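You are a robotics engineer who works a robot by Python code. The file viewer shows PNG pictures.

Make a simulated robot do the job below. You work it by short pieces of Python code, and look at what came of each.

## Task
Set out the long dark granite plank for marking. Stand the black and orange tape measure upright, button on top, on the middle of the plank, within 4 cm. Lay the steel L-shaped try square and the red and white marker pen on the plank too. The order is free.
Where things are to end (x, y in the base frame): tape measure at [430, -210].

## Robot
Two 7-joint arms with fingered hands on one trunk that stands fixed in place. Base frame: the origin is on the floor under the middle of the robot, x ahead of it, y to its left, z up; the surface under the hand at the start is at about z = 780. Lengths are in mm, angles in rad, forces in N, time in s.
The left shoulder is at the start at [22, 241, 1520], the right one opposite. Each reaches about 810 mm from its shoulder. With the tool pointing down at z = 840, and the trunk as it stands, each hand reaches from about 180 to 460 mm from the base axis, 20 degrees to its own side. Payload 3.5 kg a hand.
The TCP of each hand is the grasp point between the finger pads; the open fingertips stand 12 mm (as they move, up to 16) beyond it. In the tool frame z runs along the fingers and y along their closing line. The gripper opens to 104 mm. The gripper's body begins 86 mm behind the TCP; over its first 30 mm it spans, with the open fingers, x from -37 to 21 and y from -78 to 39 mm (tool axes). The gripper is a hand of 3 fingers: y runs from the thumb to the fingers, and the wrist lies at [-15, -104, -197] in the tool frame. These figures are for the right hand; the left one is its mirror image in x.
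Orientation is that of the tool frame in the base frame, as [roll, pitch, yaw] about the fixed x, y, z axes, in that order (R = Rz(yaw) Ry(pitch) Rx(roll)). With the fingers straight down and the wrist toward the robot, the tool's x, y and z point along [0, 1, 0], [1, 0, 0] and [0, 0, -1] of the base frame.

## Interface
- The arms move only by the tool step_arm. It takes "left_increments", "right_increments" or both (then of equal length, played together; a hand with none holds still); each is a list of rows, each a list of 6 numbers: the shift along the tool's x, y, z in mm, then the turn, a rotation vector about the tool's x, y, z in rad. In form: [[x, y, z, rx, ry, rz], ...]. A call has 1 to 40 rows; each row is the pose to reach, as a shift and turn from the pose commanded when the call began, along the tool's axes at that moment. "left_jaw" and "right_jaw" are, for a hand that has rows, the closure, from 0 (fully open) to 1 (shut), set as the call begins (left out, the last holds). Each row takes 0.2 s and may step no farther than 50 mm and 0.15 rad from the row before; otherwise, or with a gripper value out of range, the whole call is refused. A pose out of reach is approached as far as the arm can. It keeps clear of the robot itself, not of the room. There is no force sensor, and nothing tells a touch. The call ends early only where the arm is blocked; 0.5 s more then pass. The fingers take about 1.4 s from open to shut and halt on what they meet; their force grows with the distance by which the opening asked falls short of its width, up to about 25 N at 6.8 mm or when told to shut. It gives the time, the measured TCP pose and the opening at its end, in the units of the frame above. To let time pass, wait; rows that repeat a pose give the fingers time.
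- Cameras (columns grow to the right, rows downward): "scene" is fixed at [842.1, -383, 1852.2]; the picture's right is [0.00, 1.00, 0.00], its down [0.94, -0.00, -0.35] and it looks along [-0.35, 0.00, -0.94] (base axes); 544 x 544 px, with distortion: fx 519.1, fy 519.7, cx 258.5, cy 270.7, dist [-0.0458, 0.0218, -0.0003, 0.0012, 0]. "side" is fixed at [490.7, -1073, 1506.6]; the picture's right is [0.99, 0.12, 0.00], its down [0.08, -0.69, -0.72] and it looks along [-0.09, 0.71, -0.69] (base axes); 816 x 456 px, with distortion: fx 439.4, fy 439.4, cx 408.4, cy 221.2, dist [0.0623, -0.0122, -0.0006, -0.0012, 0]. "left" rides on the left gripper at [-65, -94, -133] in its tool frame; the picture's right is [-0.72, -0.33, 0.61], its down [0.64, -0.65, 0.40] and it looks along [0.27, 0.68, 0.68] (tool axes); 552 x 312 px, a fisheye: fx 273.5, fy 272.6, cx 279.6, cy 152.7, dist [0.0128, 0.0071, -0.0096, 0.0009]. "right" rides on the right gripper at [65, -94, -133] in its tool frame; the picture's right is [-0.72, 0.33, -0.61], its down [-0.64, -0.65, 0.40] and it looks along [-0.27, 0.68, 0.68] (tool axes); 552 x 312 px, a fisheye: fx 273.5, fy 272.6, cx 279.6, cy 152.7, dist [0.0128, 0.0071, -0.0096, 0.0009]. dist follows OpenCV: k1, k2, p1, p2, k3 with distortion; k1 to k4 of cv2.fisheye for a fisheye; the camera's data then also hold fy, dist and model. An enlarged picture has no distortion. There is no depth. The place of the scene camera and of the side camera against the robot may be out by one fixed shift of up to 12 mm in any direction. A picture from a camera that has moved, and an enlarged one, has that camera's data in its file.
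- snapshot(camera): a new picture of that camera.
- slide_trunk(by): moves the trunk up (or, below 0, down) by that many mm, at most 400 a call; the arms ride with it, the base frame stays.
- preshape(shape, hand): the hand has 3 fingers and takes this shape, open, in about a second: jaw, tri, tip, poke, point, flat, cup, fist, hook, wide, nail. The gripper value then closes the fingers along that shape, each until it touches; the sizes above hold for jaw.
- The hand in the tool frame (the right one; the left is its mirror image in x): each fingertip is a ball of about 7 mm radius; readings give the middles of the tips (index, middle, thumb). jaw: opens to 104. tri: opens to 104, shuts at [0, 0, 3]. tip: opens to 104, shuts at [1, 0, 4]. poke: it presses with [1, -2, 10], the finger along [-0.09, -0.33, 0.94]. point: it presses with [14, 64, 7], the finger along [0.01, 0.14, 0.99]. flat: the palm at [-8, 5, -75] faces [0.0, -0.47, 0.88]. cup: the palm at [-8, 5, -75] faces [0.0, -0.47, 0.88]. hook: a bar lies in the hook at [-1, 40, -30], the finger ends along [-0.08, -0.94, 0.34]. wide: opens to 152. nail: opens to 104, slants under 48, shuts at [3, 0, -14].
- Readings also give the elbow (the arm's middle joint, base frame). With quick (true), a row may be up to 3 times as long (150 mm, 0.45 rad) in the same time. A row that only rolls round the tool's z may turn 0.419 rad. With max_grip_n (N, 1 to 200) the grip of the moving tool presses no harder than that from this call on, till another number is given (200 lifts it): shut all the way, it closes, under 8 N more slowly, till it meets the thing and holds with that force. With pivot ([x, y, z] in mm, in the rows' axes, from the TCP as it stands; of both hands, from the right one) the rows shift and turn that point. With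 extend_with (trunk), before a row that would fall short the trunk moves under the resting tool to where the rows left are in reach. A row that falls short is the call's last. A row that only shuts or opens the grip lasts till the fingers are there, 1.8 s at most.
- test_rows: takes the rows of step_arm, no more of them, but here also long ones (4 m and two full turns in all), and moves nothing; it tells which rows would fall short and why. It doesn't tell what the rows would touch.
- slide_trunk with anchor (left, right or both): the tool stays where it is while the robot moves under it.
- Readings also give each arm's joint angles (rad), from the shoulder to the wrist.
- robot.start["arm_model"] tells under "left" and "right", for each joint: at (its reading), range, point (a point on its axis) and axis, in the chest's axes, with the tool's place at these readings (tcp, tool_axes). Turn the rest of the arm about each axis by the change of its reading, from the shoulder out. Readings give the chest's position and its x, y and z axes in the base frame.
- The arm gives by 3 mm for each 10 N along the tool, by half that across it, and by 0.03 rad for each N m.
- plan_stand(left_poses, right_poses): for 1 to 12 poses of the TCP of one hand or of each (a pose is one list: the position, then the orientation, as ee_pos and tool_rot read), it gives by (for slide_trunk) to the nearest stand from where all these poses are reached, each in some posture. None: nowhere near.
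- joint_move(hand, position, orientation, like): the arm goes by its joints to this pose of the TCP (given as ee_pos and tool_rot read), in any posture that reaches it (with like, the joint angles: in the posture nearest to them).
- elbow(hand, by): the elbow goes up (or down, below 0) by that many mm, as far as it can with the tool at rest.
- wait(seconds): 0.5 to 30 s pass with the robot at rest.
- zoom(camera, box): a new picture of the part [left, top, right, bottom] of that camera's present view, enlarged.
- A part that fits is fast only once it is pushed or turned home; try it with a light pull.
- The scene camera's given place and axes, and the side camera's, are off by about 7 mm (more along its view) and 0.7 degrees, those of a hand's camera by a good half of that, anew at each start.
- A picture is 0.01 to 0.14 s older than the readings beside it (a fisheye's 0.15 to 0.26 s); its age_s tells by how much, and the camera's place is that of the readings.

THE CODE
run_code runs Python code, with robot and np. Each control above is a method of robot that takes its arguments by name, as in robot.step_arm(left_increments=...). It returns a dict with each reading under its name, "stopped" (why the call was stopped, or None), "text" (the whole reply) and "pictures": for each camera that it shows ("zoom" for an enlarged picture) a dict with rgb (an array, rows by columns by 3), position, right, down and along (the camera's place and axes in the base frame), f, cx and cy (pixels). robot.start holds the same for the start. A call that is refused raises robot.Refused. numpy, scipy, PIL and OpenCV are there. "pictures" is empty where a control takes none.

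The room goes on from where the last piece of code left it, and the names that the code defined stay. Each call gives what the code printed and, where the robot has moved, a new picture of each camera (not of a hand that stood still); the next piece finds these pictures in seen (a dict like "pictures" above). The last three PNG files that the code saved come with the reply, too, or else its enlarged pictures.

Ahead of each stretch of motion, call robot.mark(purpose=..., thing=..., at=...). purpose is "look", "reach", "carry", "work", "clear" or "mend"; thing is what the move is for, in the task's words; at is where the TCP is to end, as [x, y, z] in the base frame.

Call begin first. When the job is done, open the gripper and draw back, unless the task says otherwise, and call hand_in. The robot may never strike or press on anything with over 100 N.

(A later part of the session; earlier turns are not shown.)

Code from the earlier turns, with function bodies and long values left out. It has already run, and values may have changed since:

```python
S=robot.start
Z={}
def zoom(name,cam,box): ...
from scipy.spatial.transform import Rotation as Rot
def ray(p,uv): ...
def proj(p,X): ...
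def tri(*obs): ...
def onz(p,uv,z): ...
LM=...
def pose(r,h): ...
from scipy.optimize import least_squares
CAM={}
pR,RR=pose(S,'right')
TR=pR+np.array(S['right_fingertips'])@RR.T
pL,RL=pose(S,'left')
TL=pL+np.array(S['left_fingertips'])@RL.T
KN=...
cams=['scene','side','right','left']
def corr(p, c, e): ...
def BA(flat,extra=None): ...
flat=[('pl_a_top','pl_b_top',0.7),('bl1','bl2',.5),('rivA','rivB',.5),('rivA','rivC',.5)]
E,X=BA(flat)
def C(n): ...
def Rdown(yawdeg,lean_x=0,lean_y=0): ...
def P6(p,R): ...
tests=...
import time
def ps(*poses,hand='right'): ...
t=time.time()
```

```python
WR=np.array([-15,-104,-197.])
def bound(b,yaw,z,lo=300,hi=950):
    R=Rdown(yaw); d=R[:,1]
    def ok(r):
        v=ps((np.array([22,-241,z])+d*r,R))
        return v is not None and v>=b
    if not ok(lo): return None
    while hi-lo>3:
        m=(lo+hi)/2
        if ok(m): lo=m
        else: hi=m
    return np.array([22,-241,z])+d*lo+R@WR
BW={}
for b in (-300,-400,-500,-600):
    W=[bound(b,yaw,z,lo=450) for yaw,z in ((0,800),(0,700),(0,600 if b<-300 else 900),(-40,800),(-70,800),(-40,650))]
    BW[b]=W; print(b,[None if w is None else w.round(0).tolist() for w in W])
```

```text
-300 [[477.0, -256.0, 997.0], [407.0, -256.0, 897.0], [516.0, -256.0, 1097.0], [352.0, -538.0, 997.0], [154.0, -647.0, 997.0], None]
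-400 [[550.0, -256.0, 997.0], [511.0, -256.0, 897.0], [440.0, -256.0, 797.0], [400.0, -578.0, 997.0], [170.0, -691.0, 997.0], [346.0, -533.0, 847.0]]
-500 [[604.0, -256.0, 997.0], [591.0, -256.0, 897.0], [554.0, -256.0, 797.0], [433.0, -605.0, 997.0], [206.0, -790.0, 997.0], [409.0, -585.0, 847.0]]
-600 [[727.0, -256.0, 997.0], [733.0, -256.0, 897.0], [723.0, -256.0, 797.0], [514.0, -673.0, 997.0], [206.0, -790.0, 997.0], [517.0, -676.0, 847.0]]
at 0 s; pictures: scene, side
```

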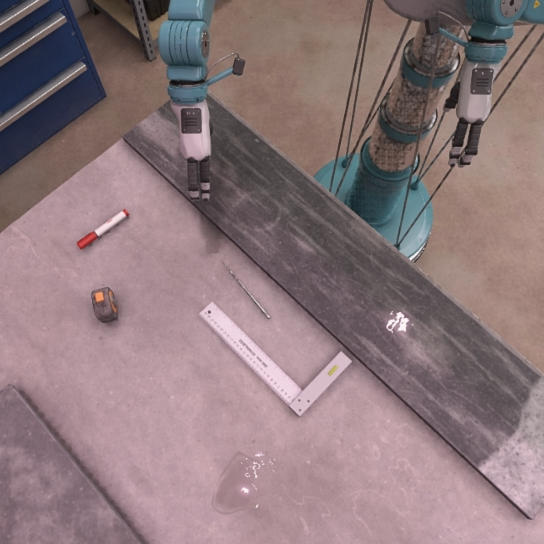

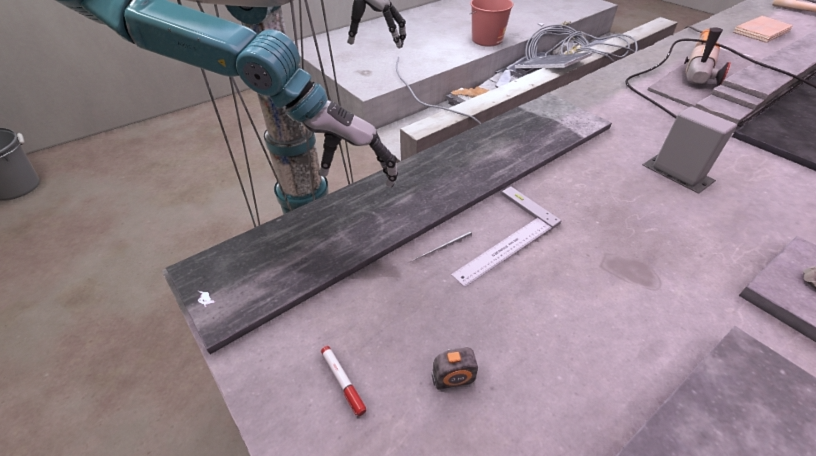

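```python
from scipy.spatial.transform import Slerp
from scipy.interpolate import CubicSpline
U=np.array([0.708,0.706,0]);U/=np.linalg.norm(U); N=np.array([-U[1],U[0],0]); PC=np.array([430,-210,0.])
def un(p): d=np.array(p)-PC; return round(float(d@U),1),round(float(d@N),1)
def at(u,n,z): return PC+u*U+n*N+[0,0,z]
sp=corr(S['pictures']['scene'],'scene',E['scene'])
print('bench edge',[un(onz(sp,q,781)) for q in ((330,193),(420,267),(500,335))])
print('plank',un(X['pl_a_top']),un(X['pl_b_top']),un([-71.9,-547.7,0]),un([778.7,299.9,0]))
CMD={'right':(np.array([330.3,-484,1030.5]),Rdown(0)),'left':(np.array([282.4,-31.1,1072.6]),Rdown(0))}
last=S
def path(p0,R0,wps,v=42,w=0.125,blend=40,acc=16,vend=None,n=None):
    """smooth path through way points [(p,R)...]; returns list of (p,R), one per row"""
    P=[np.array(p0,float)]+[np.array(p,float) for p,_ in wps]; Rs=[R0]+[R for _,R in wps]
    L=[max(np.linalg.norm(P[i+1]-P[i]),Rot.from_matrix(Rs[i].T@Rs[i+1]).magnitude()*v/w,1e-3) for i in range(len(wps))]
    s=np.r_[0,np.cumsum(L)]; tot=s[-1]
    sl=Slerp(s,Rot.from_matrix(Rs)); P=np.array(P)
    lin=lambda t:np.stack([np.interp(t,s,P[:,k]) for k in range(3)],-1)
    def smooth(t):
        h=min(blend,t,tot-t); ts=np.clip(t+np.linspace(-h,h,21),0,tot)
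        return lin(ts).mean(0),sl(ts).mean().as_matrix()
    # trapezoid
    g=np.linspace(0,tot,2001); ae=acc if vend is None else vend
    vel=np.minimum(v,np.minimum(np.sqrt(2*acc*g+4),np.sqrt(2*ae*(tot-g)+4)))
    T=np.r_[0,np.cumsum(np.diff(g)/((vel[1:]+vel[:-1])/2))]
    n=n or max(1,int(np.ceil(T[-1])))
    ts=np.interp(np.arange(1,n+1)/n*T[-1],T,g); ts[-1]=tot
    return [smooth(t) for t in ts]
def torows(hand,ps_):
    p0,R0=CMD[hand]
    return [[float(a) for a in np.r_[R0.T@(p-p0),Rot.from_matrix(R0.T@R).as_rotvec()]] for p,R in ps_]
def show(r,hands=('right',)):
    global last; last=r
    print('t',r['clock'],'stopped',r['stopped'],'chest',r.get('chest position'))
    for h in hands:
        p,R=pose(r,h)
        print(h,p,'err',(p-CMD[h][0]).round(1),'rot err',Rot.from_matrix(R@CMD[h][1].T).as_rotvec().round(3),'w',r[h+'_grip_width'],'elbow',r[h+'_elbow'],'q',r[h+'_joint angles'])
        print('  tips',r[h+'_fingertips'],'base',(p+np.array(r[h+'_fingertips'])@R.T).round(1).tolist())
def go(wps,jaw=None,hand='right',test=False,extra={},**kw):
    ps_=path(*CMD[hand],wps,**kw); rows=torows(hand,ps_)
    if test:
        print(len(rows),robot.test_rows(**{hand+'_increments':rows})['text']); return
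    a={hand+'_increments':rows}; a.update(extra)
    if jaw is not None: a[hand+'_jaw']=jaw
    r=robot.step_arm(**a); CMD[hand]=ps_[-1]; show(r,(hand,))
    if r['stopped']: print(r['text'])
    return r
go([([490,-330,1020],Rdown(45))],test=True)
go([([270,150,1072],Rdown(0))],hand='left',test=True)
# kinematics
def fk(q,hand='right'):
    m=S['arm_model'][hand]; T=np.eye(4); pts=[]
    for qi,a0,pt,ax in zip(q,m['at'],m['point'],m['axis']):
        pt=np.array(pt);ax=np.array(ax)/np.linalg.norm(ax)
        pts.append(T[:3,:3]@pt+T[:3,3])
        R=Rot.from_rotvec(ax*(qi-a0)).as_matrix(); A=np.eye(4);A[:3,:3]=R;A[:3,3]=pt-R@pt; T=T@A
    return T[:3,:3]@np.array(m['tcp'])+T[:3,3],T[:3,:3]@np.array(m['tool_axes']).T,np.array(pts)
print(fk(S['right_joint angles']))
```

```text
bench edge [(-135.2, 131.3), (132.7, 136.0), (352.8, 136.5)]
plank (-593.5, -119.1) (605.3, -119.1) (-593.9, 115.3) (607.0, 114.8)
9 every row is in reach
right fingertips at the last pose, as now bent (base frame): [[526.0, -284.0, 1016.0], [539.0, -295.0, 1015.0], [448.0, -371.0, 1017.0]]
7 every row is in reach
left fingertips at the last pose, as now bent (base frame): [[328.0, 145.0, 1069.0], [329.0, 162.0, 1068.0], [211.0, 151.0, 1070.0]]
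(array([ 330.26 , -482.652, -488.268]), array([[ 0.   ,  1.   ,  0.004],
       [ 1.   , -0.   ,  0.   ],
       [ 0.   ,  0.004, -1.   ]]), array([[  20.   , -173.5  ,    0.   ],
       [  20.   , -240.5  ,    0.   ],
       [  -6.119, -298.99 ,  -64.002],
       [ -39.364, -440.367, -219.813],
       [  40.765, -471.624, -256.786],
       [ 224.991, -497.832, -291.519],
       [ 258.307, -497.789, -335.306]]))
at 0 s; pictures: scene, side
```

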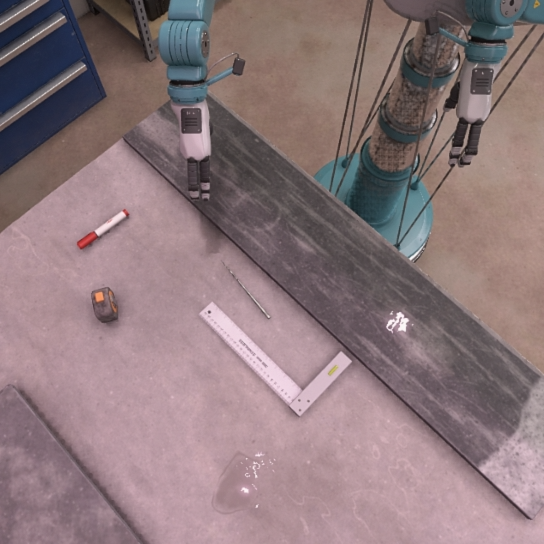

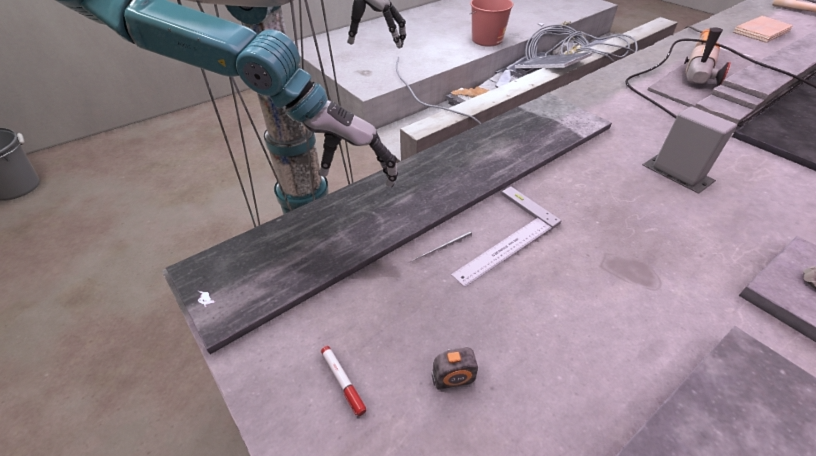

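```python
robot.mark(purpose='reach',thing='steel L-shaped try square',at=[698,-267,797])
pr=path(*CMD['right'],[([490,-330,1020],Rdown(45))])
pl=path(*CMD['left'],[([282,170,1072.6],Rdown(0))],n=len(pr))
r=robot.step_arm(right_increments=torows('right',pr),left_increments=torows('left',pl),right_jaw=0.48)
CMD['right']=pr[-1];CMD['left']=pl[-1]
show(r,('right','left'))
if not r['stopped']:
    r=robot.slide_trunk(by=-330,anchor='right'); show(r,('right','left')); print(r['text'])
```

```text
t 2.3 stopped None chest [1.8, -0.4, 1519.6]
right [ 489.8 -328.6 1019.9] err [-0.2  1.4 -0.1] rot err [-0.002  0.005  0.003] w 54.4 elbow [160.0, -386.0, 1297.1] q [0.45, 0.543, -0.34, 1.018, 1.19, -0.981, -1.035]
  tips [[5.4, 34.0, 4.0], [-11.3, 34.3, 3.4], [0.3, -34.2, 3.6]] base [[509.9, -300.7, 1015.8], [522.0, -312.3, 1016.3], [465.5, -352.6, 1016.5]]
left [ 280.7  171.9 1070.1] err [-1.3  1.9 -2.5] rot err [-0.001  0.001  0.   ] w 103.3 elbow [64.2, 440.6, 1293.3] q [0.129, 0.806, -1.08, 2.262, -0.148, -1.344, 1.269]
  tips [[-6.4, 58.0, 3.5], [10.5, 59.7, 4.3], [-0.7, -59.1, 1.6]] base [[338.7, 165.5, 1066.6], [340.4, 182.4, 1065.8], [221.6, 171.2, 1068.5]]
t 7.9 stopped None chest [51.5, -0.2, 1190.1]
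right [ 489.4 -328.9 1021.1] err [-0.6  1.1  1.1] rot err [0.003 0.002 0.001] w 54.4 elbow [210.2, -474.3, 1056.8] q [0.799, 0.908, -0.15, 1.84, 1.363, -1.635, -0.305]
  tips [[5.4, 34.0, 4.0], [-11.3, 34.3, 3.4], [0.3, -34.2, 3.6]] base [[509.6, -301.0, 1017.1], [521.6, -312.6, 1017.7], [465.0, -352.9, 1017.5]]
left [281.4 169.5 742.8] err [  -0.6   -0.5 -329.8] rot err [0.001 0.001 0.   ] w 103.3 elbow [-21.1, 386.5, 935.0] q [-0.288, 0.557, -0.616, 2.361, -0.326, -1.244, 0.864]
  tips [[-6.4, 58.0, 3.5], [10.5, 59.7, 4.3], [-0.7, -59.1, 1.6]] base [[339.4, 163.1, 739.3], [341.1, 180.0, 738.5], [222.3, 168.8, 741.2]]
clock: 7.9
left_ee_pos: [281.4, 169.5, 742.8]
left_tool_rot: [-3.141, -0.001, 1.571]
left_grip_width: 103.3
left_shape: jaw
left_fingertips: [[-6.4, 58.0, 3.5], [10.5, 59.7, 4.3], [-0.7, -59.1, 1.6]]
left_joint angles: [-0.288, 0.557, -0.616, 2.361, -0.326, -1.244, 0.864]
left_elbow: [-21.1, 386.5, 935.0]
right_ee_pos: [489.4, -328.9, 1021.1]
right_tool_rot: [3.141, -0.003, 2.357]
right_grip_width: 54.4
right_shape: jaw
right_fingertips: [[5.4, 34.0, 4.0], [-11.3, 34.3, 3.4], [0.3, -34.2, 3.6]]
right_joint angles: [0.799, 0.908, -0.15, 1.84, 1.363, -1.635, -0.305]
right_elbow: [210.2, -474.3, 1056.8]
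trunk travel left (down, up): [-284.0, 470.0]
chest position: [51.5, -0.2, 1190.1]
chest axes: [[0.99, 0.0, -0.1407], [0.0, 1.0, 0.0], [0.1407, 0.0, 0.99]]
at 8 s; pictures: scene, right, left, side
```

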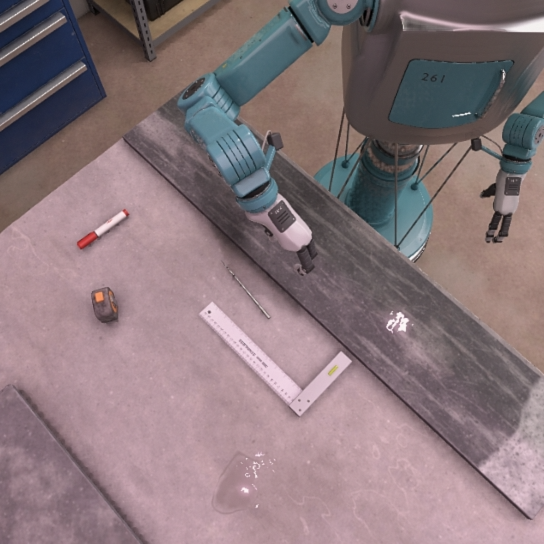

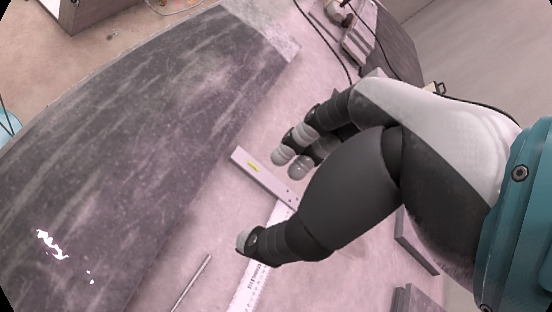

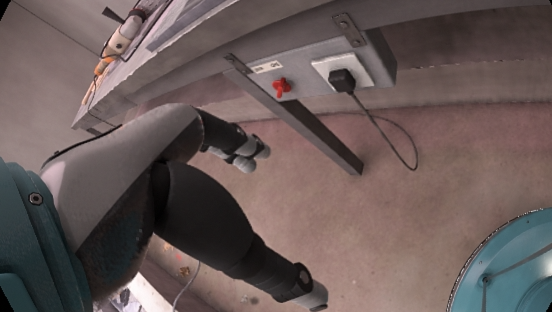

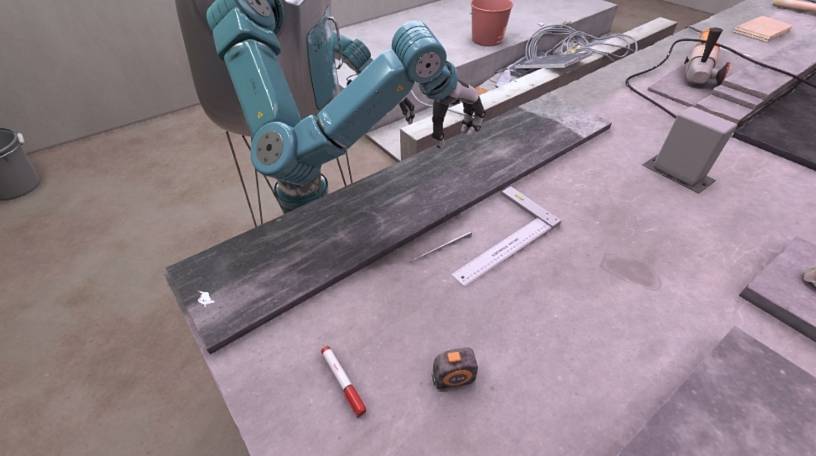

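```python
def z2(name,cam,box):
    p=zoom(name,cam,box); CAM[name]=cam; return p
z2('r_sq2','right',[220,135,320,235])
z2('r_pl2','right',[210,0,310,80])
z2('sd_rf2','side',[415,95,505,155])
p,R=pose(last,'right'); T2=p+np.array(last['right_fingertips'])@R.T
for k in ('rivA','rivB','rivC','st_in','st_out','scr_tip'): print(k,proj(C('r_sq2'),X[k]).round(1))
print(proj(C('r_sq2'),T2).round(1),proj(C('r_pl2'),X['pl_b_top']).round(1),proj(C('sd_rf2'),T2).round(1))
```

```text
r_sq2 (552, 552, 3) {'position': array([ 377. , -350.1, 1154.6]), 'right': array([ 0.741, -0.278,  0.612]), 'down': array([-0.01 , -0.915, -0.403]), 'along': array([ 0.672,  0.292, -0.68 ]), 'f': 1445.5, 'cx': 329.9, 'cy': 94.9, 'age_s': 0.174}
r_pl2 (552, 552, 3) {'position': array([ 377. , -350.1, 1154.6]), 'right': array([ 0.741, -0.278,  0.612]), 'down': array([-0.01 , -0.915, -0.403]), 'along': array([ 0.672,  0.292, -0.68 ]), 'f': 1332.3, 'cx': 386.4, 'cy': 883.5, 'age_s': 0.174}
sd_rf2 (453, 816, 3) {'position': array([  490.7, -1073. ,  1506.6]), 'right': array([0.993, 0.122, 0.   ]), 'down': array([ 0.085, -0.69 , -0.719]), 'along': array([-0.088,  0.714, -0.695]), 'f': 3340.7, 'cx': 16.9, 'cy': 953.9, 'age_s': 0.047}
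rivA [[390.5 355.5]]
rivB [[375.4 304.9]]
rivC [[427.1 347.5]]
st_in [[ 68.9 122.5]]
st_out [[114.   59.7]]
scr_tip [[-59.  687.1]]
[[321.5 126.7]
 [412.2 199.8]
 [141.4 597.1]] [[505.4 337.3]] [[441.2 268.1]
 [486.  293.5]
 [258.8 366. ]]
at 8 s; pictures: r_sq2.png, r_pl2.png, sd_rf2.png
```

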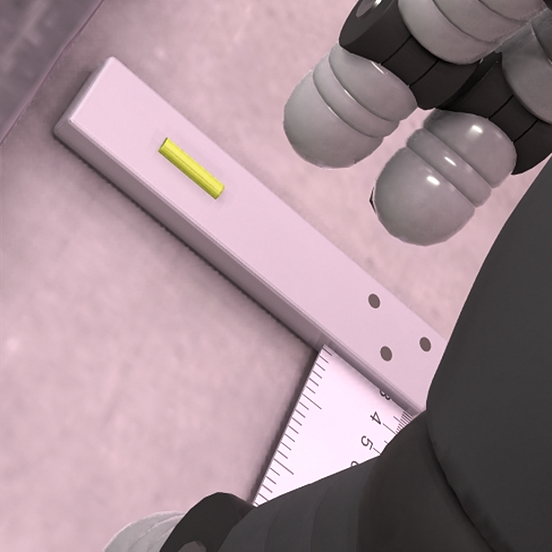

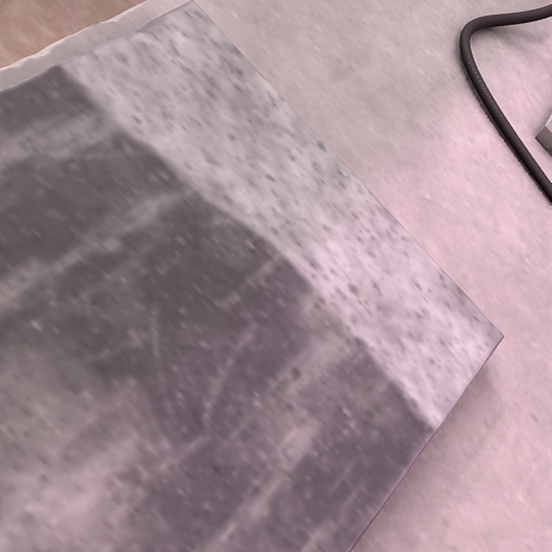

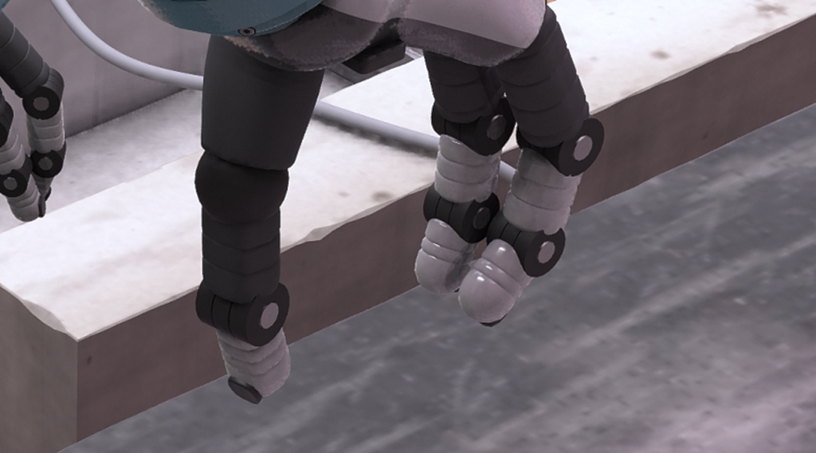

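```python
LM['rivA']+=[('r_sq2',(386,353.5))];LM['rivB']+=[('r_sq2',(374.5,300.5))];LM['rivC']+=[('r_sq2',(425.5,344.5))]
LM['st_in']+=[('r_sq2',(67,120))];LM['st_out']+=[('r_sq2',(112,56))];LM['pl_b_top']+=[('r_pl2',(504,336))]
KN+=[(T2[0],'r_sq2',(328,123)),(T2[1],'r_sq2',(420,196)),(T2[0],'sd_rf2',(440,267)),(T2[1],'sd_rf2',(485,296)),(T2[2],'sd_rf2',(257,371))]
E,X=BA(flat)
for k in X: print(k,X[k].round(1))
a=(X['st_c']+X['st_c2'])/2;b=(X['st_in']+X['st_out'])/2;d=(b-a);d[2]=0;d/=np.linalg.norm(d)
Gs=a+d*64; yaw_s=np.degrees(np.arctan2(-d[0],d[1])); print(Gs,yaw_s)
r=robot.slide_trunk(by=-120); 
CMD['right']=(CMD['right'][0]+[0,0,-120],CMD['right'][1]); show(r,('right','left')); print(r['chest axes'],r['trunk travel left (down, up)'])
go([([Gs[0],Gs[1],880],Rdown(yaw_s)),([Gs[0],Gs[1],793],Rdown(yaw_s))],test=True)
```

```text
cost 49.86617206952077 176
hole [ 532.8 -486.3  782.9]
rivA [ 720.5 -297.9  794.1]
rivB [ 721.1 -279.8  793.8]
rivC [ 738.9 -297.4  793.7]
st_in [ 619.2 -208.1  791.7]
st_out [ 641.1 -186.9  792.9]
st_c [ 751.4 -297.6  792.5]
st_c2 [ 729.5 -319.4  791.7]
bl1 [ 508.8 -481.2  781.4]
bl2 [ 537.9 -510.   781.4]
scr_tip [ 546.9 -357.3  785.5]
btn [ 521.3 -706.2  853.2]
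mk_end [ 295.2 -684.8  789.2]
mk_cap [ 382.5 -786.4  788.5]
pl_a_top [  93.1 -713.8  798.6]
pl_a_bot [  93.4 -714.4  782.3]
pl_b_top [942.  134.  798.4]
txt [ 323.9 -720.5  797.6]
[ 695.336 -263.095  792.066] 44.816717536068325
t 10.0 stopped None chest [94.2, 0.1, 1070.6]
right [ 490.5 -328.7  900.6] err [0.5 1.3 0.6] rot err [-0.003  0.    -0.001] w 54.4 elbow [203.2, -509.8, 957.8] q [0.768, 1.108, -0.108, 2.012, 1.506, -1.496, -0.222]
  tips [[5.4, 34.0, 4.0], [-11.3, 34.3, 3.4], [0.3, -34.2, 3.6]] base [[510.8, -300.9, 896.5], [522.8, -312.5, 897.1], [466.1, -352.7, 897.1]]
left [281.3 171.1 623.4] err [  -0.7    1.1 -449.2] rot err [ 0.001  0.002 -0.002] w 103.3 elbow [-76.3, 310.2, 836.4] q [-0.515, 0.257, -0.374, 2.424, -0.387, -1.038, 0.511]
  tips [[-6.4, 58.0, 3.5], [10.5, 59.7, 4.3], [-0.7, -59.1, 1.6]] base [[339.3, 164.6, 619.8], [341.0, 181.5, 619.0], [222.2, 170.5, 621.9]]
[[0.9651, 0.0, -0.2618], [0.0, 1.0, -0.0001], [0.2618, 0.0, 0.9651]] [-164.0, 590.0]
10 every row is in reach
right fingertips at the last pose, as now bent (base frame): [[715.0, -234.0, 789.0], [727.0, -246.0, 789.0], [671.0, -286.0, 790.0]]
at 10 s; pictures: scene, right, left, side
```

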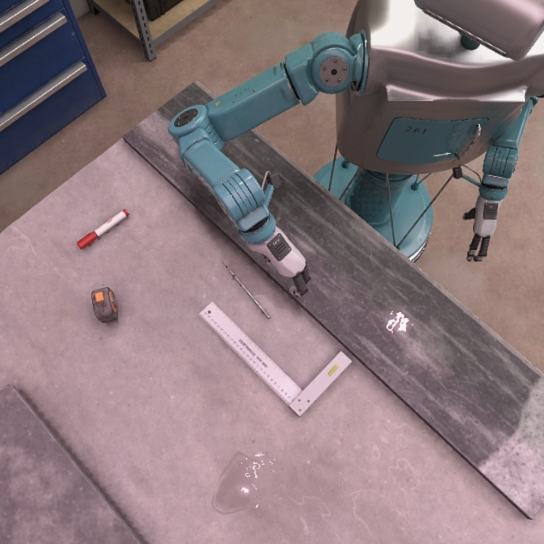

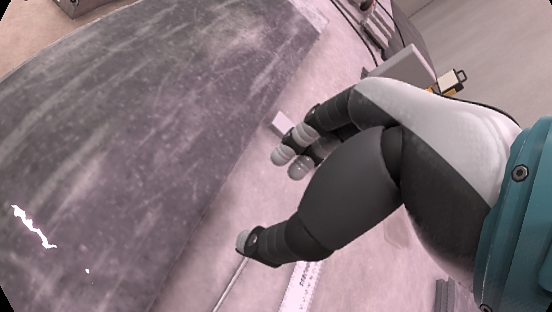

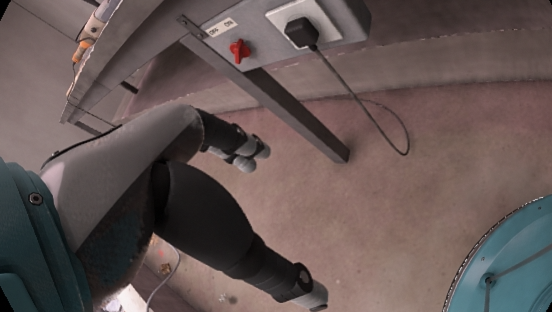

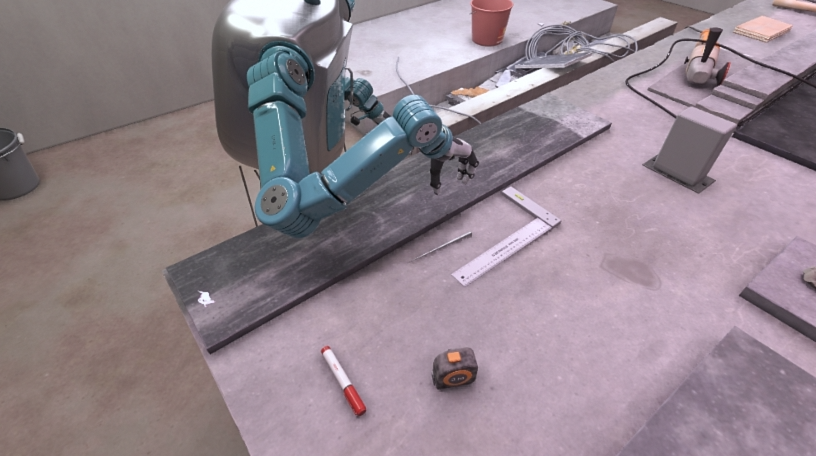

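```python
Rs_=Rdown(yaw_s)
r=go([([Gs[0],Gs[1],865],Rs_),([Gs[0],Gs[1],822],Rs_)],blend=35,vend=8)
z2('r_sq3','right',[190,120,340,290])
z2('sd_sq3','side',[485,170,585,240])
z2('sc_sq3','scene',[275,338,365,428])
p,R=pose(last,'right'); T3=p+np.array(last['right_fingertips'])@R.T
for k in ('rivA','rivB','rivC','st_in','st_out'): print(k,proj(C('r_sq3'),X[k]).round(1))
for n in ('r_sq3','sd_sq3','sc_sq3'): print(n,proj(C(n),T3).round(1).tolist())
```

```text
t 12.5 stopped None chest [94.1, 0.1, 1070.5]
right [ 694.1 -260.8  821.5] err [-1.2  2.3 -0.5] rot err [-0.003  0.003  0.002] w 54.4 elbow [363.0, -370.7, 952.4] q [1.318, 0.503, -0.56, 1.052, 1.133, -1.353, -0.59]
  tips [[5.4, 34.0, 4.0], [-11.3, 34.3, 3.4], [0.3, -34.2, 3.6]] base [[714.3, -233.0, 817.3], [726.4, -244.6, 817.9], [669.7, -284.8, 818.1]]
r_sq3 (552, 552, 3) {'position': array([ 582.2, -282.2,  954.5]), 'right': array([ 0.739, -0.278,  0.613]), 'down': array([-0.011, -0.916, -0.402]), 'along': array([ 0.673,  0.29 , -0.68 ]), 'f': 793.6, 'cx': 325.8, 'cy': 98.7, 'age_s': 0.163}
sd_sq3 (453, 816, 3) {'position': array([  490.7, -1073. ,  1506.6]), 'right': array([0.993, 0.122, 0.   ]), 'down': array([ 0.085, -0.69 , -0.719]), 'along': array([-0.088,  0.714, -0.695]), 'f': 2848.8, 'cx': -407.8, 'cy': 331.0, 'age_s': 0.102}
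sc_sq3 (544, 544, 3) {'position': array([ 842.1, -383. , 1852.2]), 'right': array([0.001, 1.   , 0.   ]), 'down': array([ 0.935, -0.001, -0.354]), 'along': array([-0.354,  0.   , -0.935]), 'f': 3113.0, 'cx': -98.5, 'cy': -403.5, 'age_s': 0.056}
rivA [[354.4 388.6]]
rivB [[335.1 316.1]]
rivC [[403.2 368.8]]
st_in [[-151.2   60.3]]
st_out [[-48.3 -25.9]]
r_sq3 [[320.4, 112.6], [370.1, 152.7], [222.3, 368.6]]
sd_sq3 [[470.4, 147.7], [507.1, 169.5], [356.9, 229.4]]
sc_sq3 [[349.8, 349.8], [316.3, 387.0], [187.9, 212.1]]
at 13 s; pictures: scene, right, side, r_sq3.png, sd_sq3.png, sc_sq3.png
```

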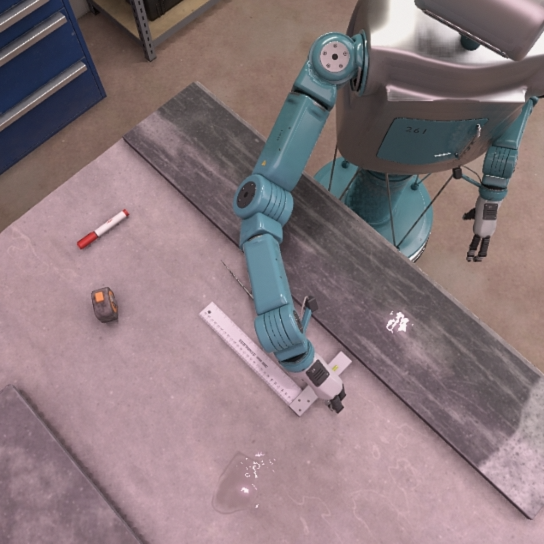

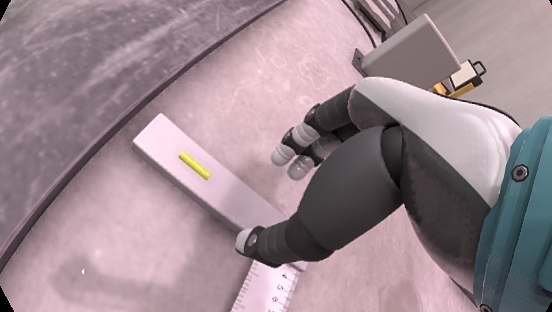

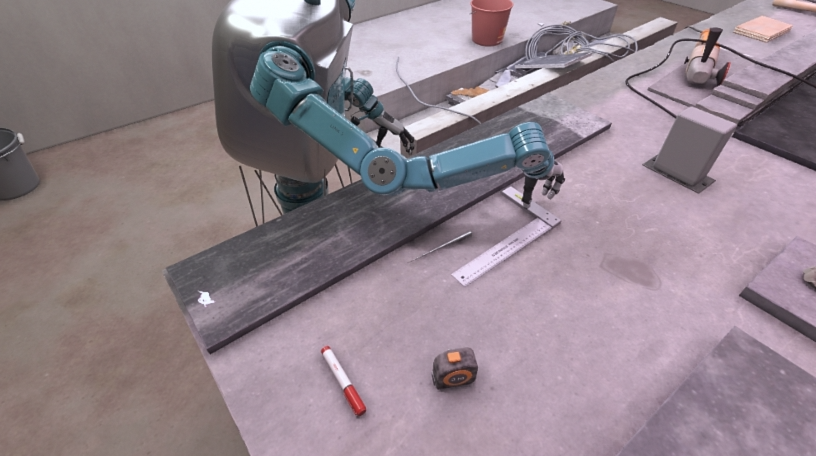

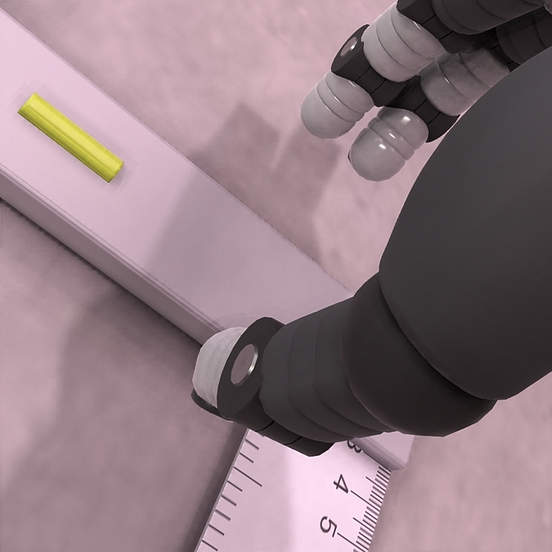

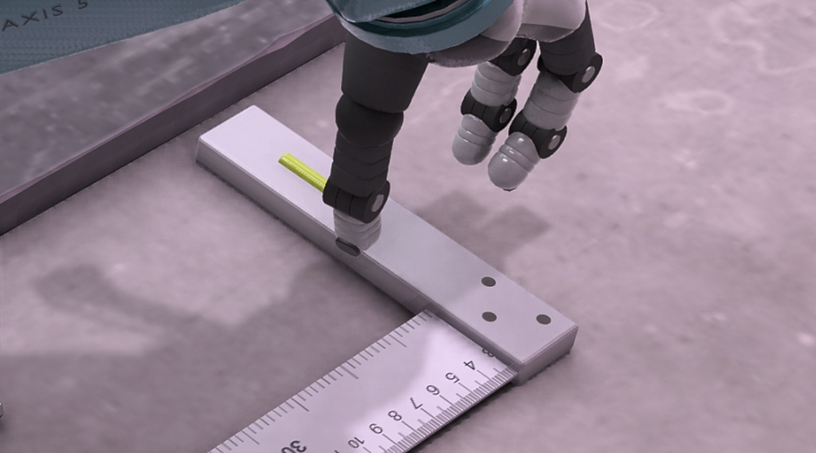

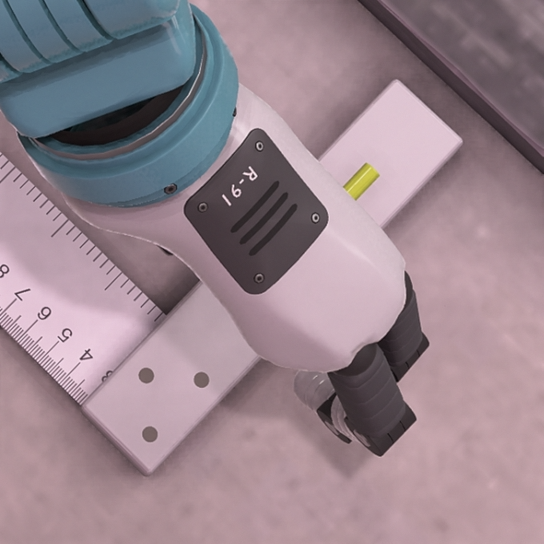

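```python
z2('r_sq4','right',[120,100,230,200])
for k in ('st_in','st_out'): print(k,proj(C('r_sq4'),X[k]).round(1))
print(tri((C('r_sq3'),(27,101)),(C('sc_stock'),(373,169)),(C('sd_stock'),(299,121))))
print(tri((C('r_sq3'),(118,168)),(C('sc_stock'),(324,220)),(C('sd_stock'),(358,159))))
# bottom corner of the stock
print('in bottom',onz(C('sd_stock'),(198,127),780),onz(C('sd_stock'),(198,127),778))
```

```text
r_sq4 (552, 552, 3) {'position': array([ 582.2, -282.2,  954.5]), 'right': array([ 0.739, -0.278,  0.613]), 'down': array([-0.011, -0.916, -0.402]), 'along': array([ 0.673,  0.29 , -0.68 ]), 'f': 1145.1, 'cx': 761.8, 'cy': 289.0, 'age_s': 0.163}
st_in [[ 73.5 233.7]]
st_out [[222.1 109.3]]
(array([ 650.9, -219.1,  795.3]), [0.6, 0.2, 0.7])
(array([ 668.5, -236.6,  796.1]), [0.5, 0.1, 0.5])
in bottom [ 620.  -208.3  780. ] [ 620.4 -205.9  778. ]
at 13 s; pictures: r_sq4.png
```

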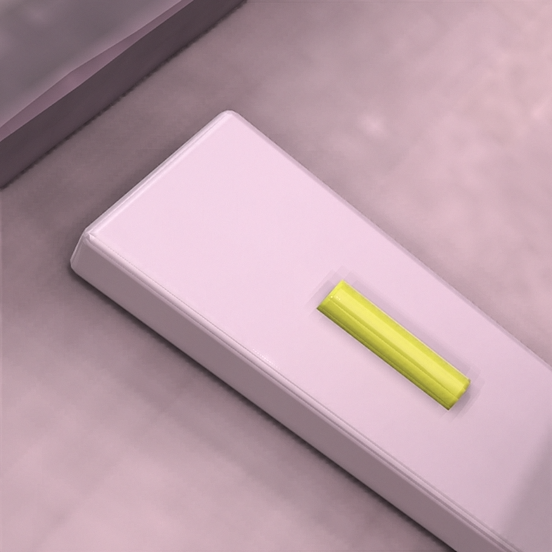

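```python
Gc=np.array([Gs[0]+1.5,Gs[1]-2.5,793.0])
r=go([(Gc,Rs_)],v=14,acc=8,vend=4)
if not r['stopped']:
    r=robot.step_arm(right_increments=[[0,0,0,0,0,0]],right_jaw=1.0); show(r)
z2('r_g','right',[190,120,340,290]);z2('sd_g','side',[485,170,585,240]);
```

```text
t 13.7 stopped None chest [94.1, 0.1, 1070.5]
right [ 697.  -264.1  793.8] err [0.2 1.5 0.8] rot err [-0.003  0.003  0.002] w 54.4 elbow [359.7, -367.0, 940.3] q [1.283, 0.489, -0.559, 1.002, 1.129, -1.299, -0.642]
  tips [[5.4, 34.0, 4.0], [-11.3, 34.3, 3.4], [0.3, -34.2, 3.6]] base [[717.2, -236.3, 789.6], [729.3, -247.9, 790.2], [672.6, -288.1, 790.4]]
t 15.2 stopped None chest [94.2, 0.1, 1070.5]
right [ 697.  -264.3  793.8] err [0.2 1.3 0.8] rot err [-0.003  0.003  0.002] w 27.5 elbow [359.7, -367.0, 940.3] q [1.283, 0.489, -0.559, 1.002, 1.129, -1.299, -0.642]
  tips [[5.8, 17.7, 3.9], [-11.3, 18.6, 2.5], [-0.6, -23.6, 2.8]] base [[705.4, -247.7, 789.8], [718.1, -259.2, 791.2], [680.7, -281.4, 791.1]]
r_g (552, 552, 3) {'position': array([ 583. , -284.8,  924.3]), 'right': array([ 0.74 , -0.278,  0.612]), 'down': array([-0.011, -0.916, -0.402]), 'along': array([ 0.672,  0.291, -0.681]), 'f': 793.6, 'cx': 325.8, 'cy': 98.7, 'age_s': 0.167}
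sd_g (453, 816, 3) {'position': array([  490.7, -1073. ,  1506.6]), 'right': array([0.993, 0.122, 0.   ]), 'down': array([ 0.085, -0.69 , -0.719]), 'along': array([-0.088,  0.714, -0.695]), 'f': 2848.8, 'cx': -407.8, 'cy': 331.0, 'age_s': 0.073}
at 15 s; pictures: scene, right, side, r_g.png, sd_g.png
```

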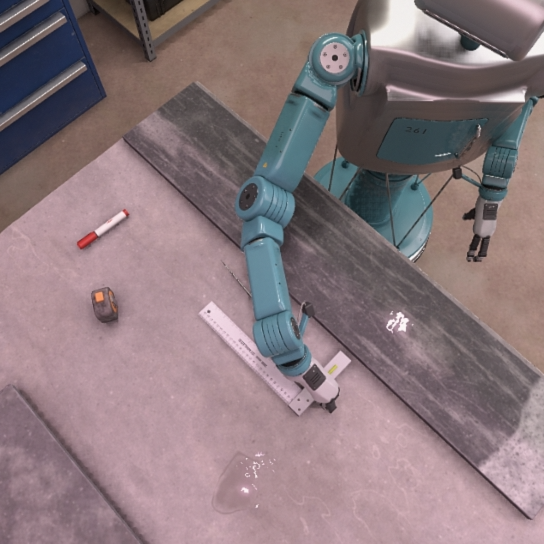

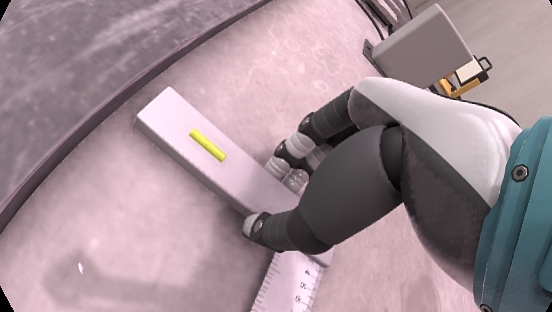

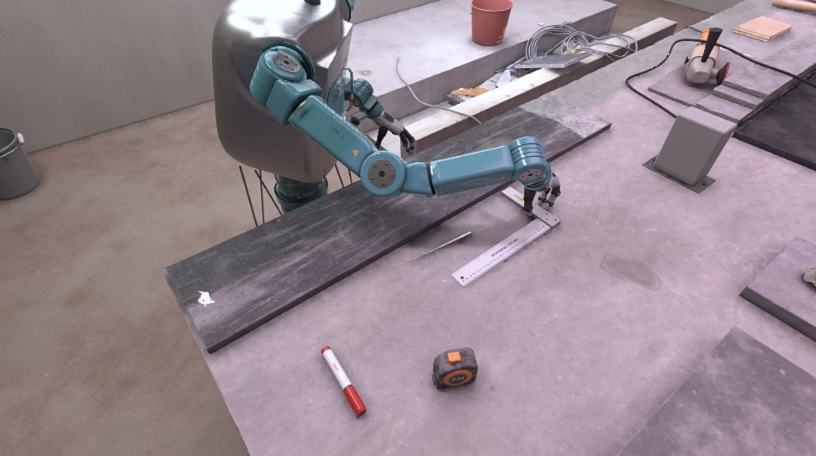

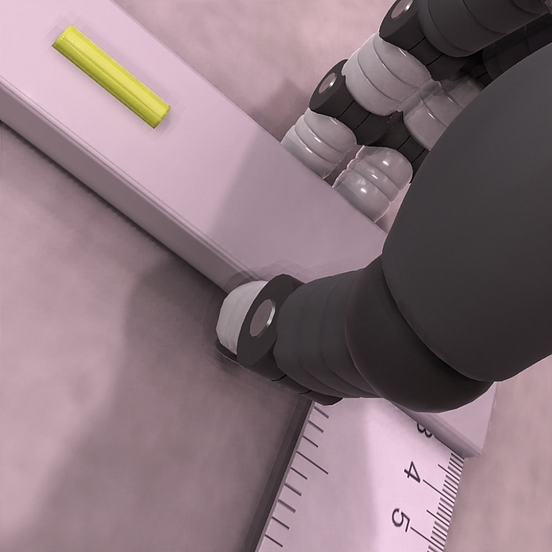

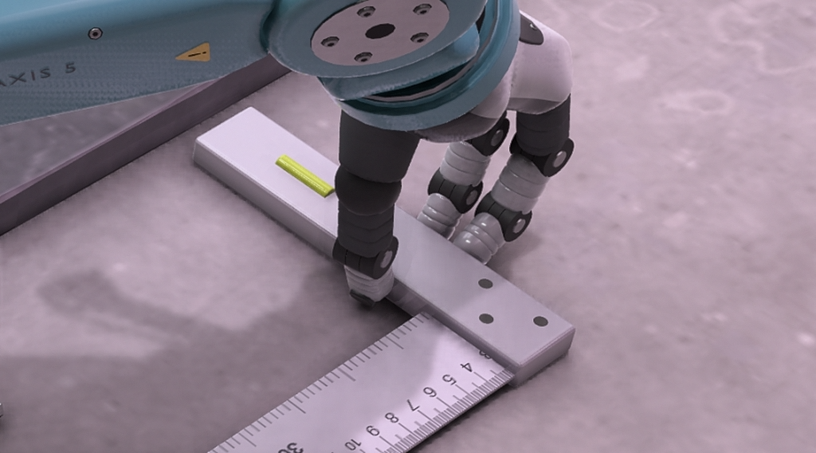

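```python
robot.mark(purpose='mend',thing='steel L-shaped try square',at=[697,-264,790.5])
p0,R0=CMD['right']
ps_=[(p0,R0),(p0,R0),(p0+[-0.7,-0.7,-1.6],R0),(p0+[-1,-1,-3.3],R0)]
r=robot.step_arm(right_increments=torows('right',ps_),right_jaw=0.67); CMD['right']=ps_[-1]; show(r)
r=robot.step_arm(right_increments=[[0,0,0,0,0,0]],right_jaw=1.0); show(r)
z2('sd_g','side',[485,170,585,240]);
```

```text
t 16.9 stopped None chest [93.9, 0.2, 1070.6]
right [ 696.6 -264.7  792.2] err [0.8 1.9 2.5] rot err [-0.002 -0.001  0.002] w 34.0 elbow [358.4, -369.0, 940.0] q [1.278, 0.492, -0.557, 1.005, 1.131, -1.295, -0.644]
  tips [[6.0, 24.0, 4.4], [-11.0, 23.4, 4.1], [0.3, -24.2, 3.2]] base [[709.4, -243.5, 787.8], [720.9, -256.0, 788.1], [679.3, -281.6, 789.0]]
t 17.7 stopped None chest [94.0, 0.3, 1070.5]
right [ 696.9 -264.5  792.2] err [1.1 2.1 2.5] rot err [ 0.002 -0.     0.002] w 28.5 elbow [358.4, -369.0, 940.0] q [1.278, 0.492, -0.555, 1.005, 1.133, -1.295, -0.644]
  tips [[6.3, 20.5, 3.6], [-10.7, 21.2, 3.3], [-0.2, -23.8, 3.2]] base [[707.0, -245.6, 788.6], [719.5, -257.1, 788.9], [680.2, -281.4, 789.0]]
sd_g (453, 816, 3) {'position': array([  490.7, -1073. ,  1506.6]), 'right': array([0.993, 0.122, 0.   ]), 'down': array([ 0.085, -0.69 , -0.719]), 'along': array([-0.088,  0.714, -0.695]), 'f': 2848.8, 'cx': -407.8, 'cy': 331.0, 'age_s': 0.061}
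at 18 s; pictures: scene, side, sd_g.png
```

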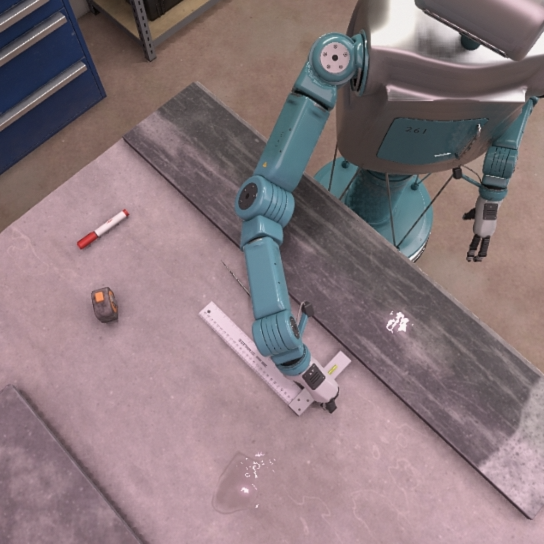

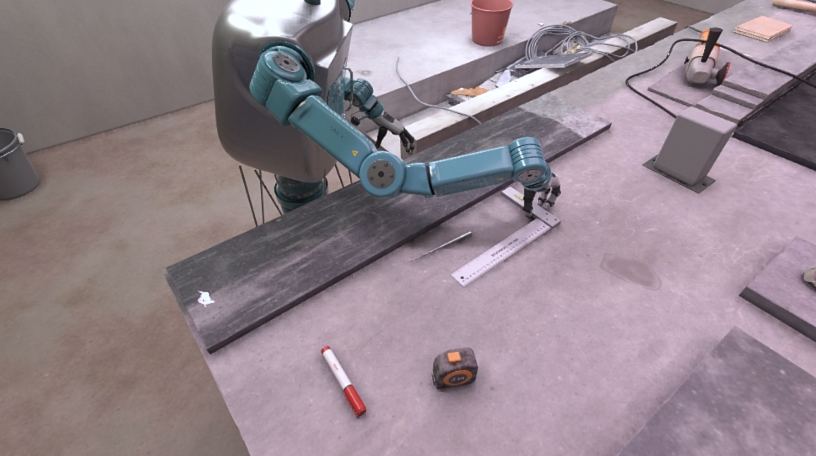

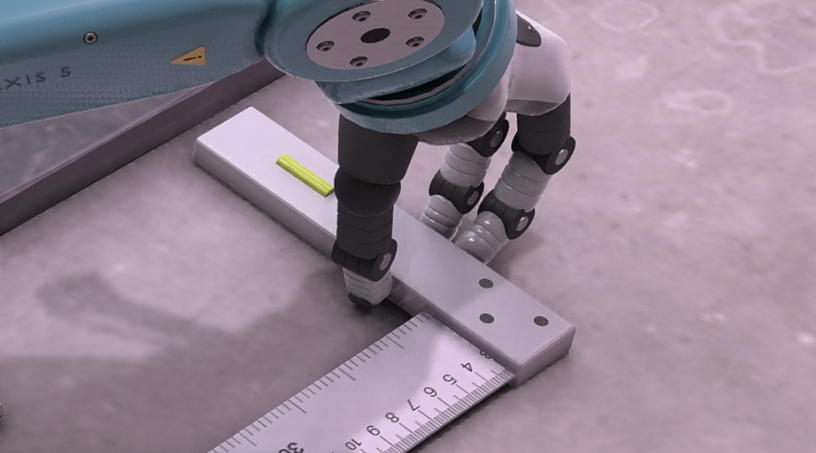

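```python
Psq=at(-128,-14,811)
print(Psq)
robot.mark(purpose='carry',thing='steel L-shaped try square',at=Psq.round().tolist())
p0,R0=CMD['right']
r=go([(p0+[0,0,25],R0),(p0+[-15,-3,70],R0)],v=18,acc=4,vend=8,blend=15)
z2('sd_l','side',[430,150,590,300]);z2('r_l','right',[120,60,360,310]);z2('sc_l','scene',[185,270,365,450]);
```

```text
[ 349.248 -310.295  811.   ]
t 19.6 stopped None chest [94.4, 0.0, 1070.5]
right [ 681.6 -268.7  857.9] err [ 0.8  0.9 -1.8] rot err [ 0.002 -0.     0.002] w 23.7 elbow [355.5, -384.8, 958.5] q [1.333, 0.552, -0.529, 1.159, 1.15, -1.44, -0.527]
  tips [[5.1, 18.9, 3.8], [-11.7, 19.2, 3.2], [0.7, -20.9, 3.0]] base [[691.4, -251.7, 854.1], [703.5, -263.4, 854.7], [666.3, -283.0, 854.9]]
sd_l (453, 816, 3) {'position': array([  490.7, -1073. ,  1506.6]), 'right': array([0.993, 0.122, 0.   ]), 'down': array([ 0.085, -0.69 , -0.719]), 'along': array([-0.088,  0.714, -0.695]), 'f': 1328.2, 'cx': 103.2, 'cy': 214.7, 'age_s': 0.081}
r_l (552, 552, 3) {'position': array([ 567.6, -289.3,  992.6]), 'right': array([ 0.737, -0.28 ,  0.615]), 'down': array([-0.01 , -0.914, -0.406]), 'along': array([ 0.675,  0.293, -0.677]), 'f': 482.8, 'cx': 375.1, 'cy': 192.8, 'age_s': 0.175}
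sc_l (544, 544, 3) {'position': array([ 842.1, -383. , 1852.2]), 'right': array([0.001, 1.   , 0.   ]), 'down': array([ 0.935, -0.001, -0.354]), 'along': array([-0.354,  0.   , -0.935]), 'f': 1558.7, 'cx': 222.2, 'cy': 2.2, 'age_s': 0.102}
at 20 s; pictures: scene, right, side, sd_l.png, r_l.png, sc_l.png
```

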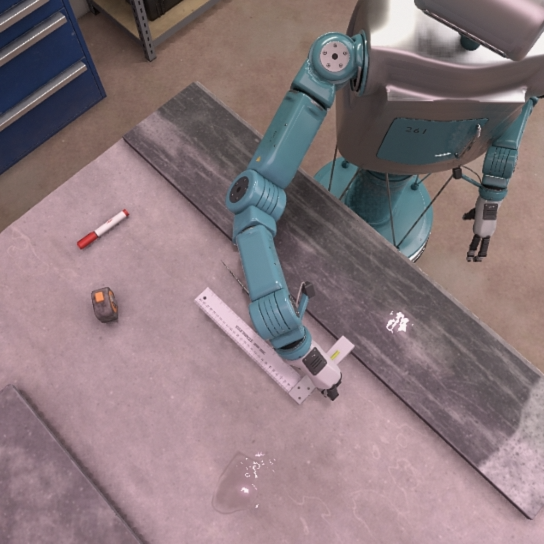

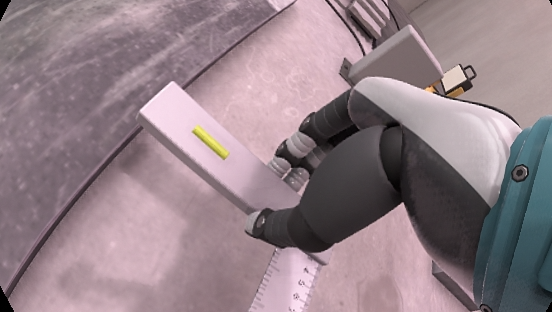

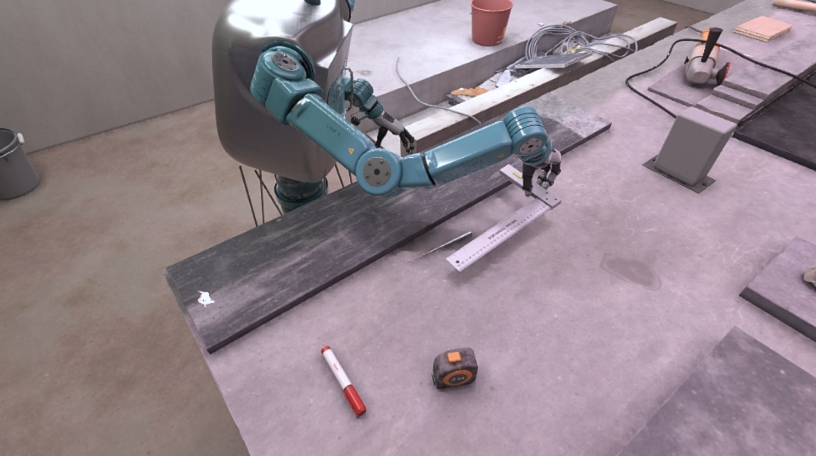

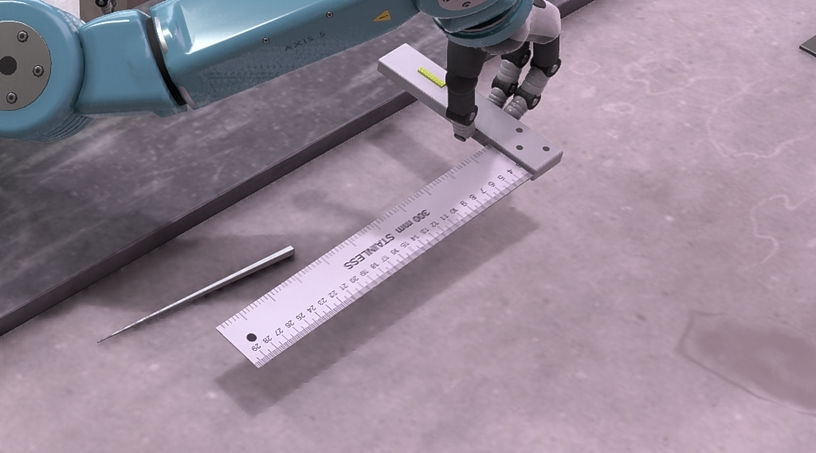

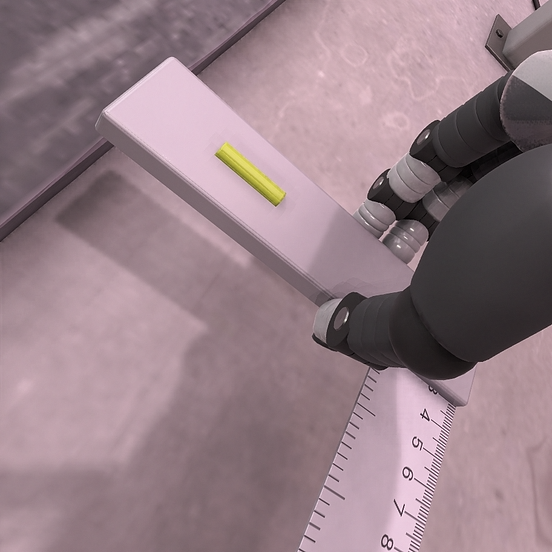

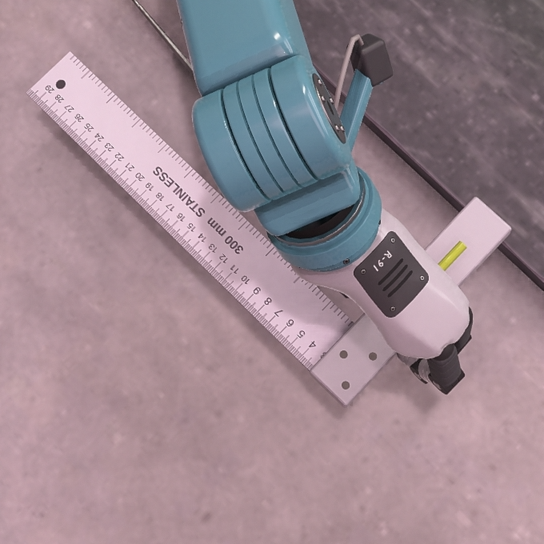

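```python
for k,a,b in (('hole',(60.5,84),(251.5,337.5)),('bl1',(70,52),(216,328)),('bl2',(26,91),(259,367)),('rivA',(343.5,354.5),(519.5,147.5)),('rivC',(345.5,385),(546,149)),('st_out',(511,228),(406,43)),('st_in',(477,196),(378,61))):
    print(k,tri((C('sc_l'),a),(C('sd_l'),b)))
go([(np.r_[Psq[:2],880],Rs_),(Psq,Rs_)],test=True)
```

```text
hole (array([ 518.2, -491.7,  835.8]), [0.2, 0.2])
bl1 (array([ 494.6, -486. ,  835.3]), [0.0, 0.0])
bl2 (array([ 523.7, -515.5,  835.4]), [0.7, 0.7])
rivA (array([ 704.2, -303.4,  858.3]), [0.1, 0.1])
rivC (array([ 723.2, -302.7,  858.4]), [0.2, 0.2])
st_out (array([ 624.6, -193.6,  864.8]), [0.3, 0.3])
st_in (array([ 602.6, -213.7,  860.3]), [0.5, 0.5])
12 right hand would fall short: row 10 (row 10: joint 4 at its end (1 is at the shoulder); short by 10.0 mm and 0.0 rad; another posture of the arm reaches the last pose; with extend_with the robot looks for a place from which the rows are in reach)
right fingertips at the last pose, as now bent (base frame): [[359.0, -293.0, 807.0], [371.0, -303.0, 808.0], [334.0, -324.0, 808.0]]
at 20 s; pictures: scene, side
```

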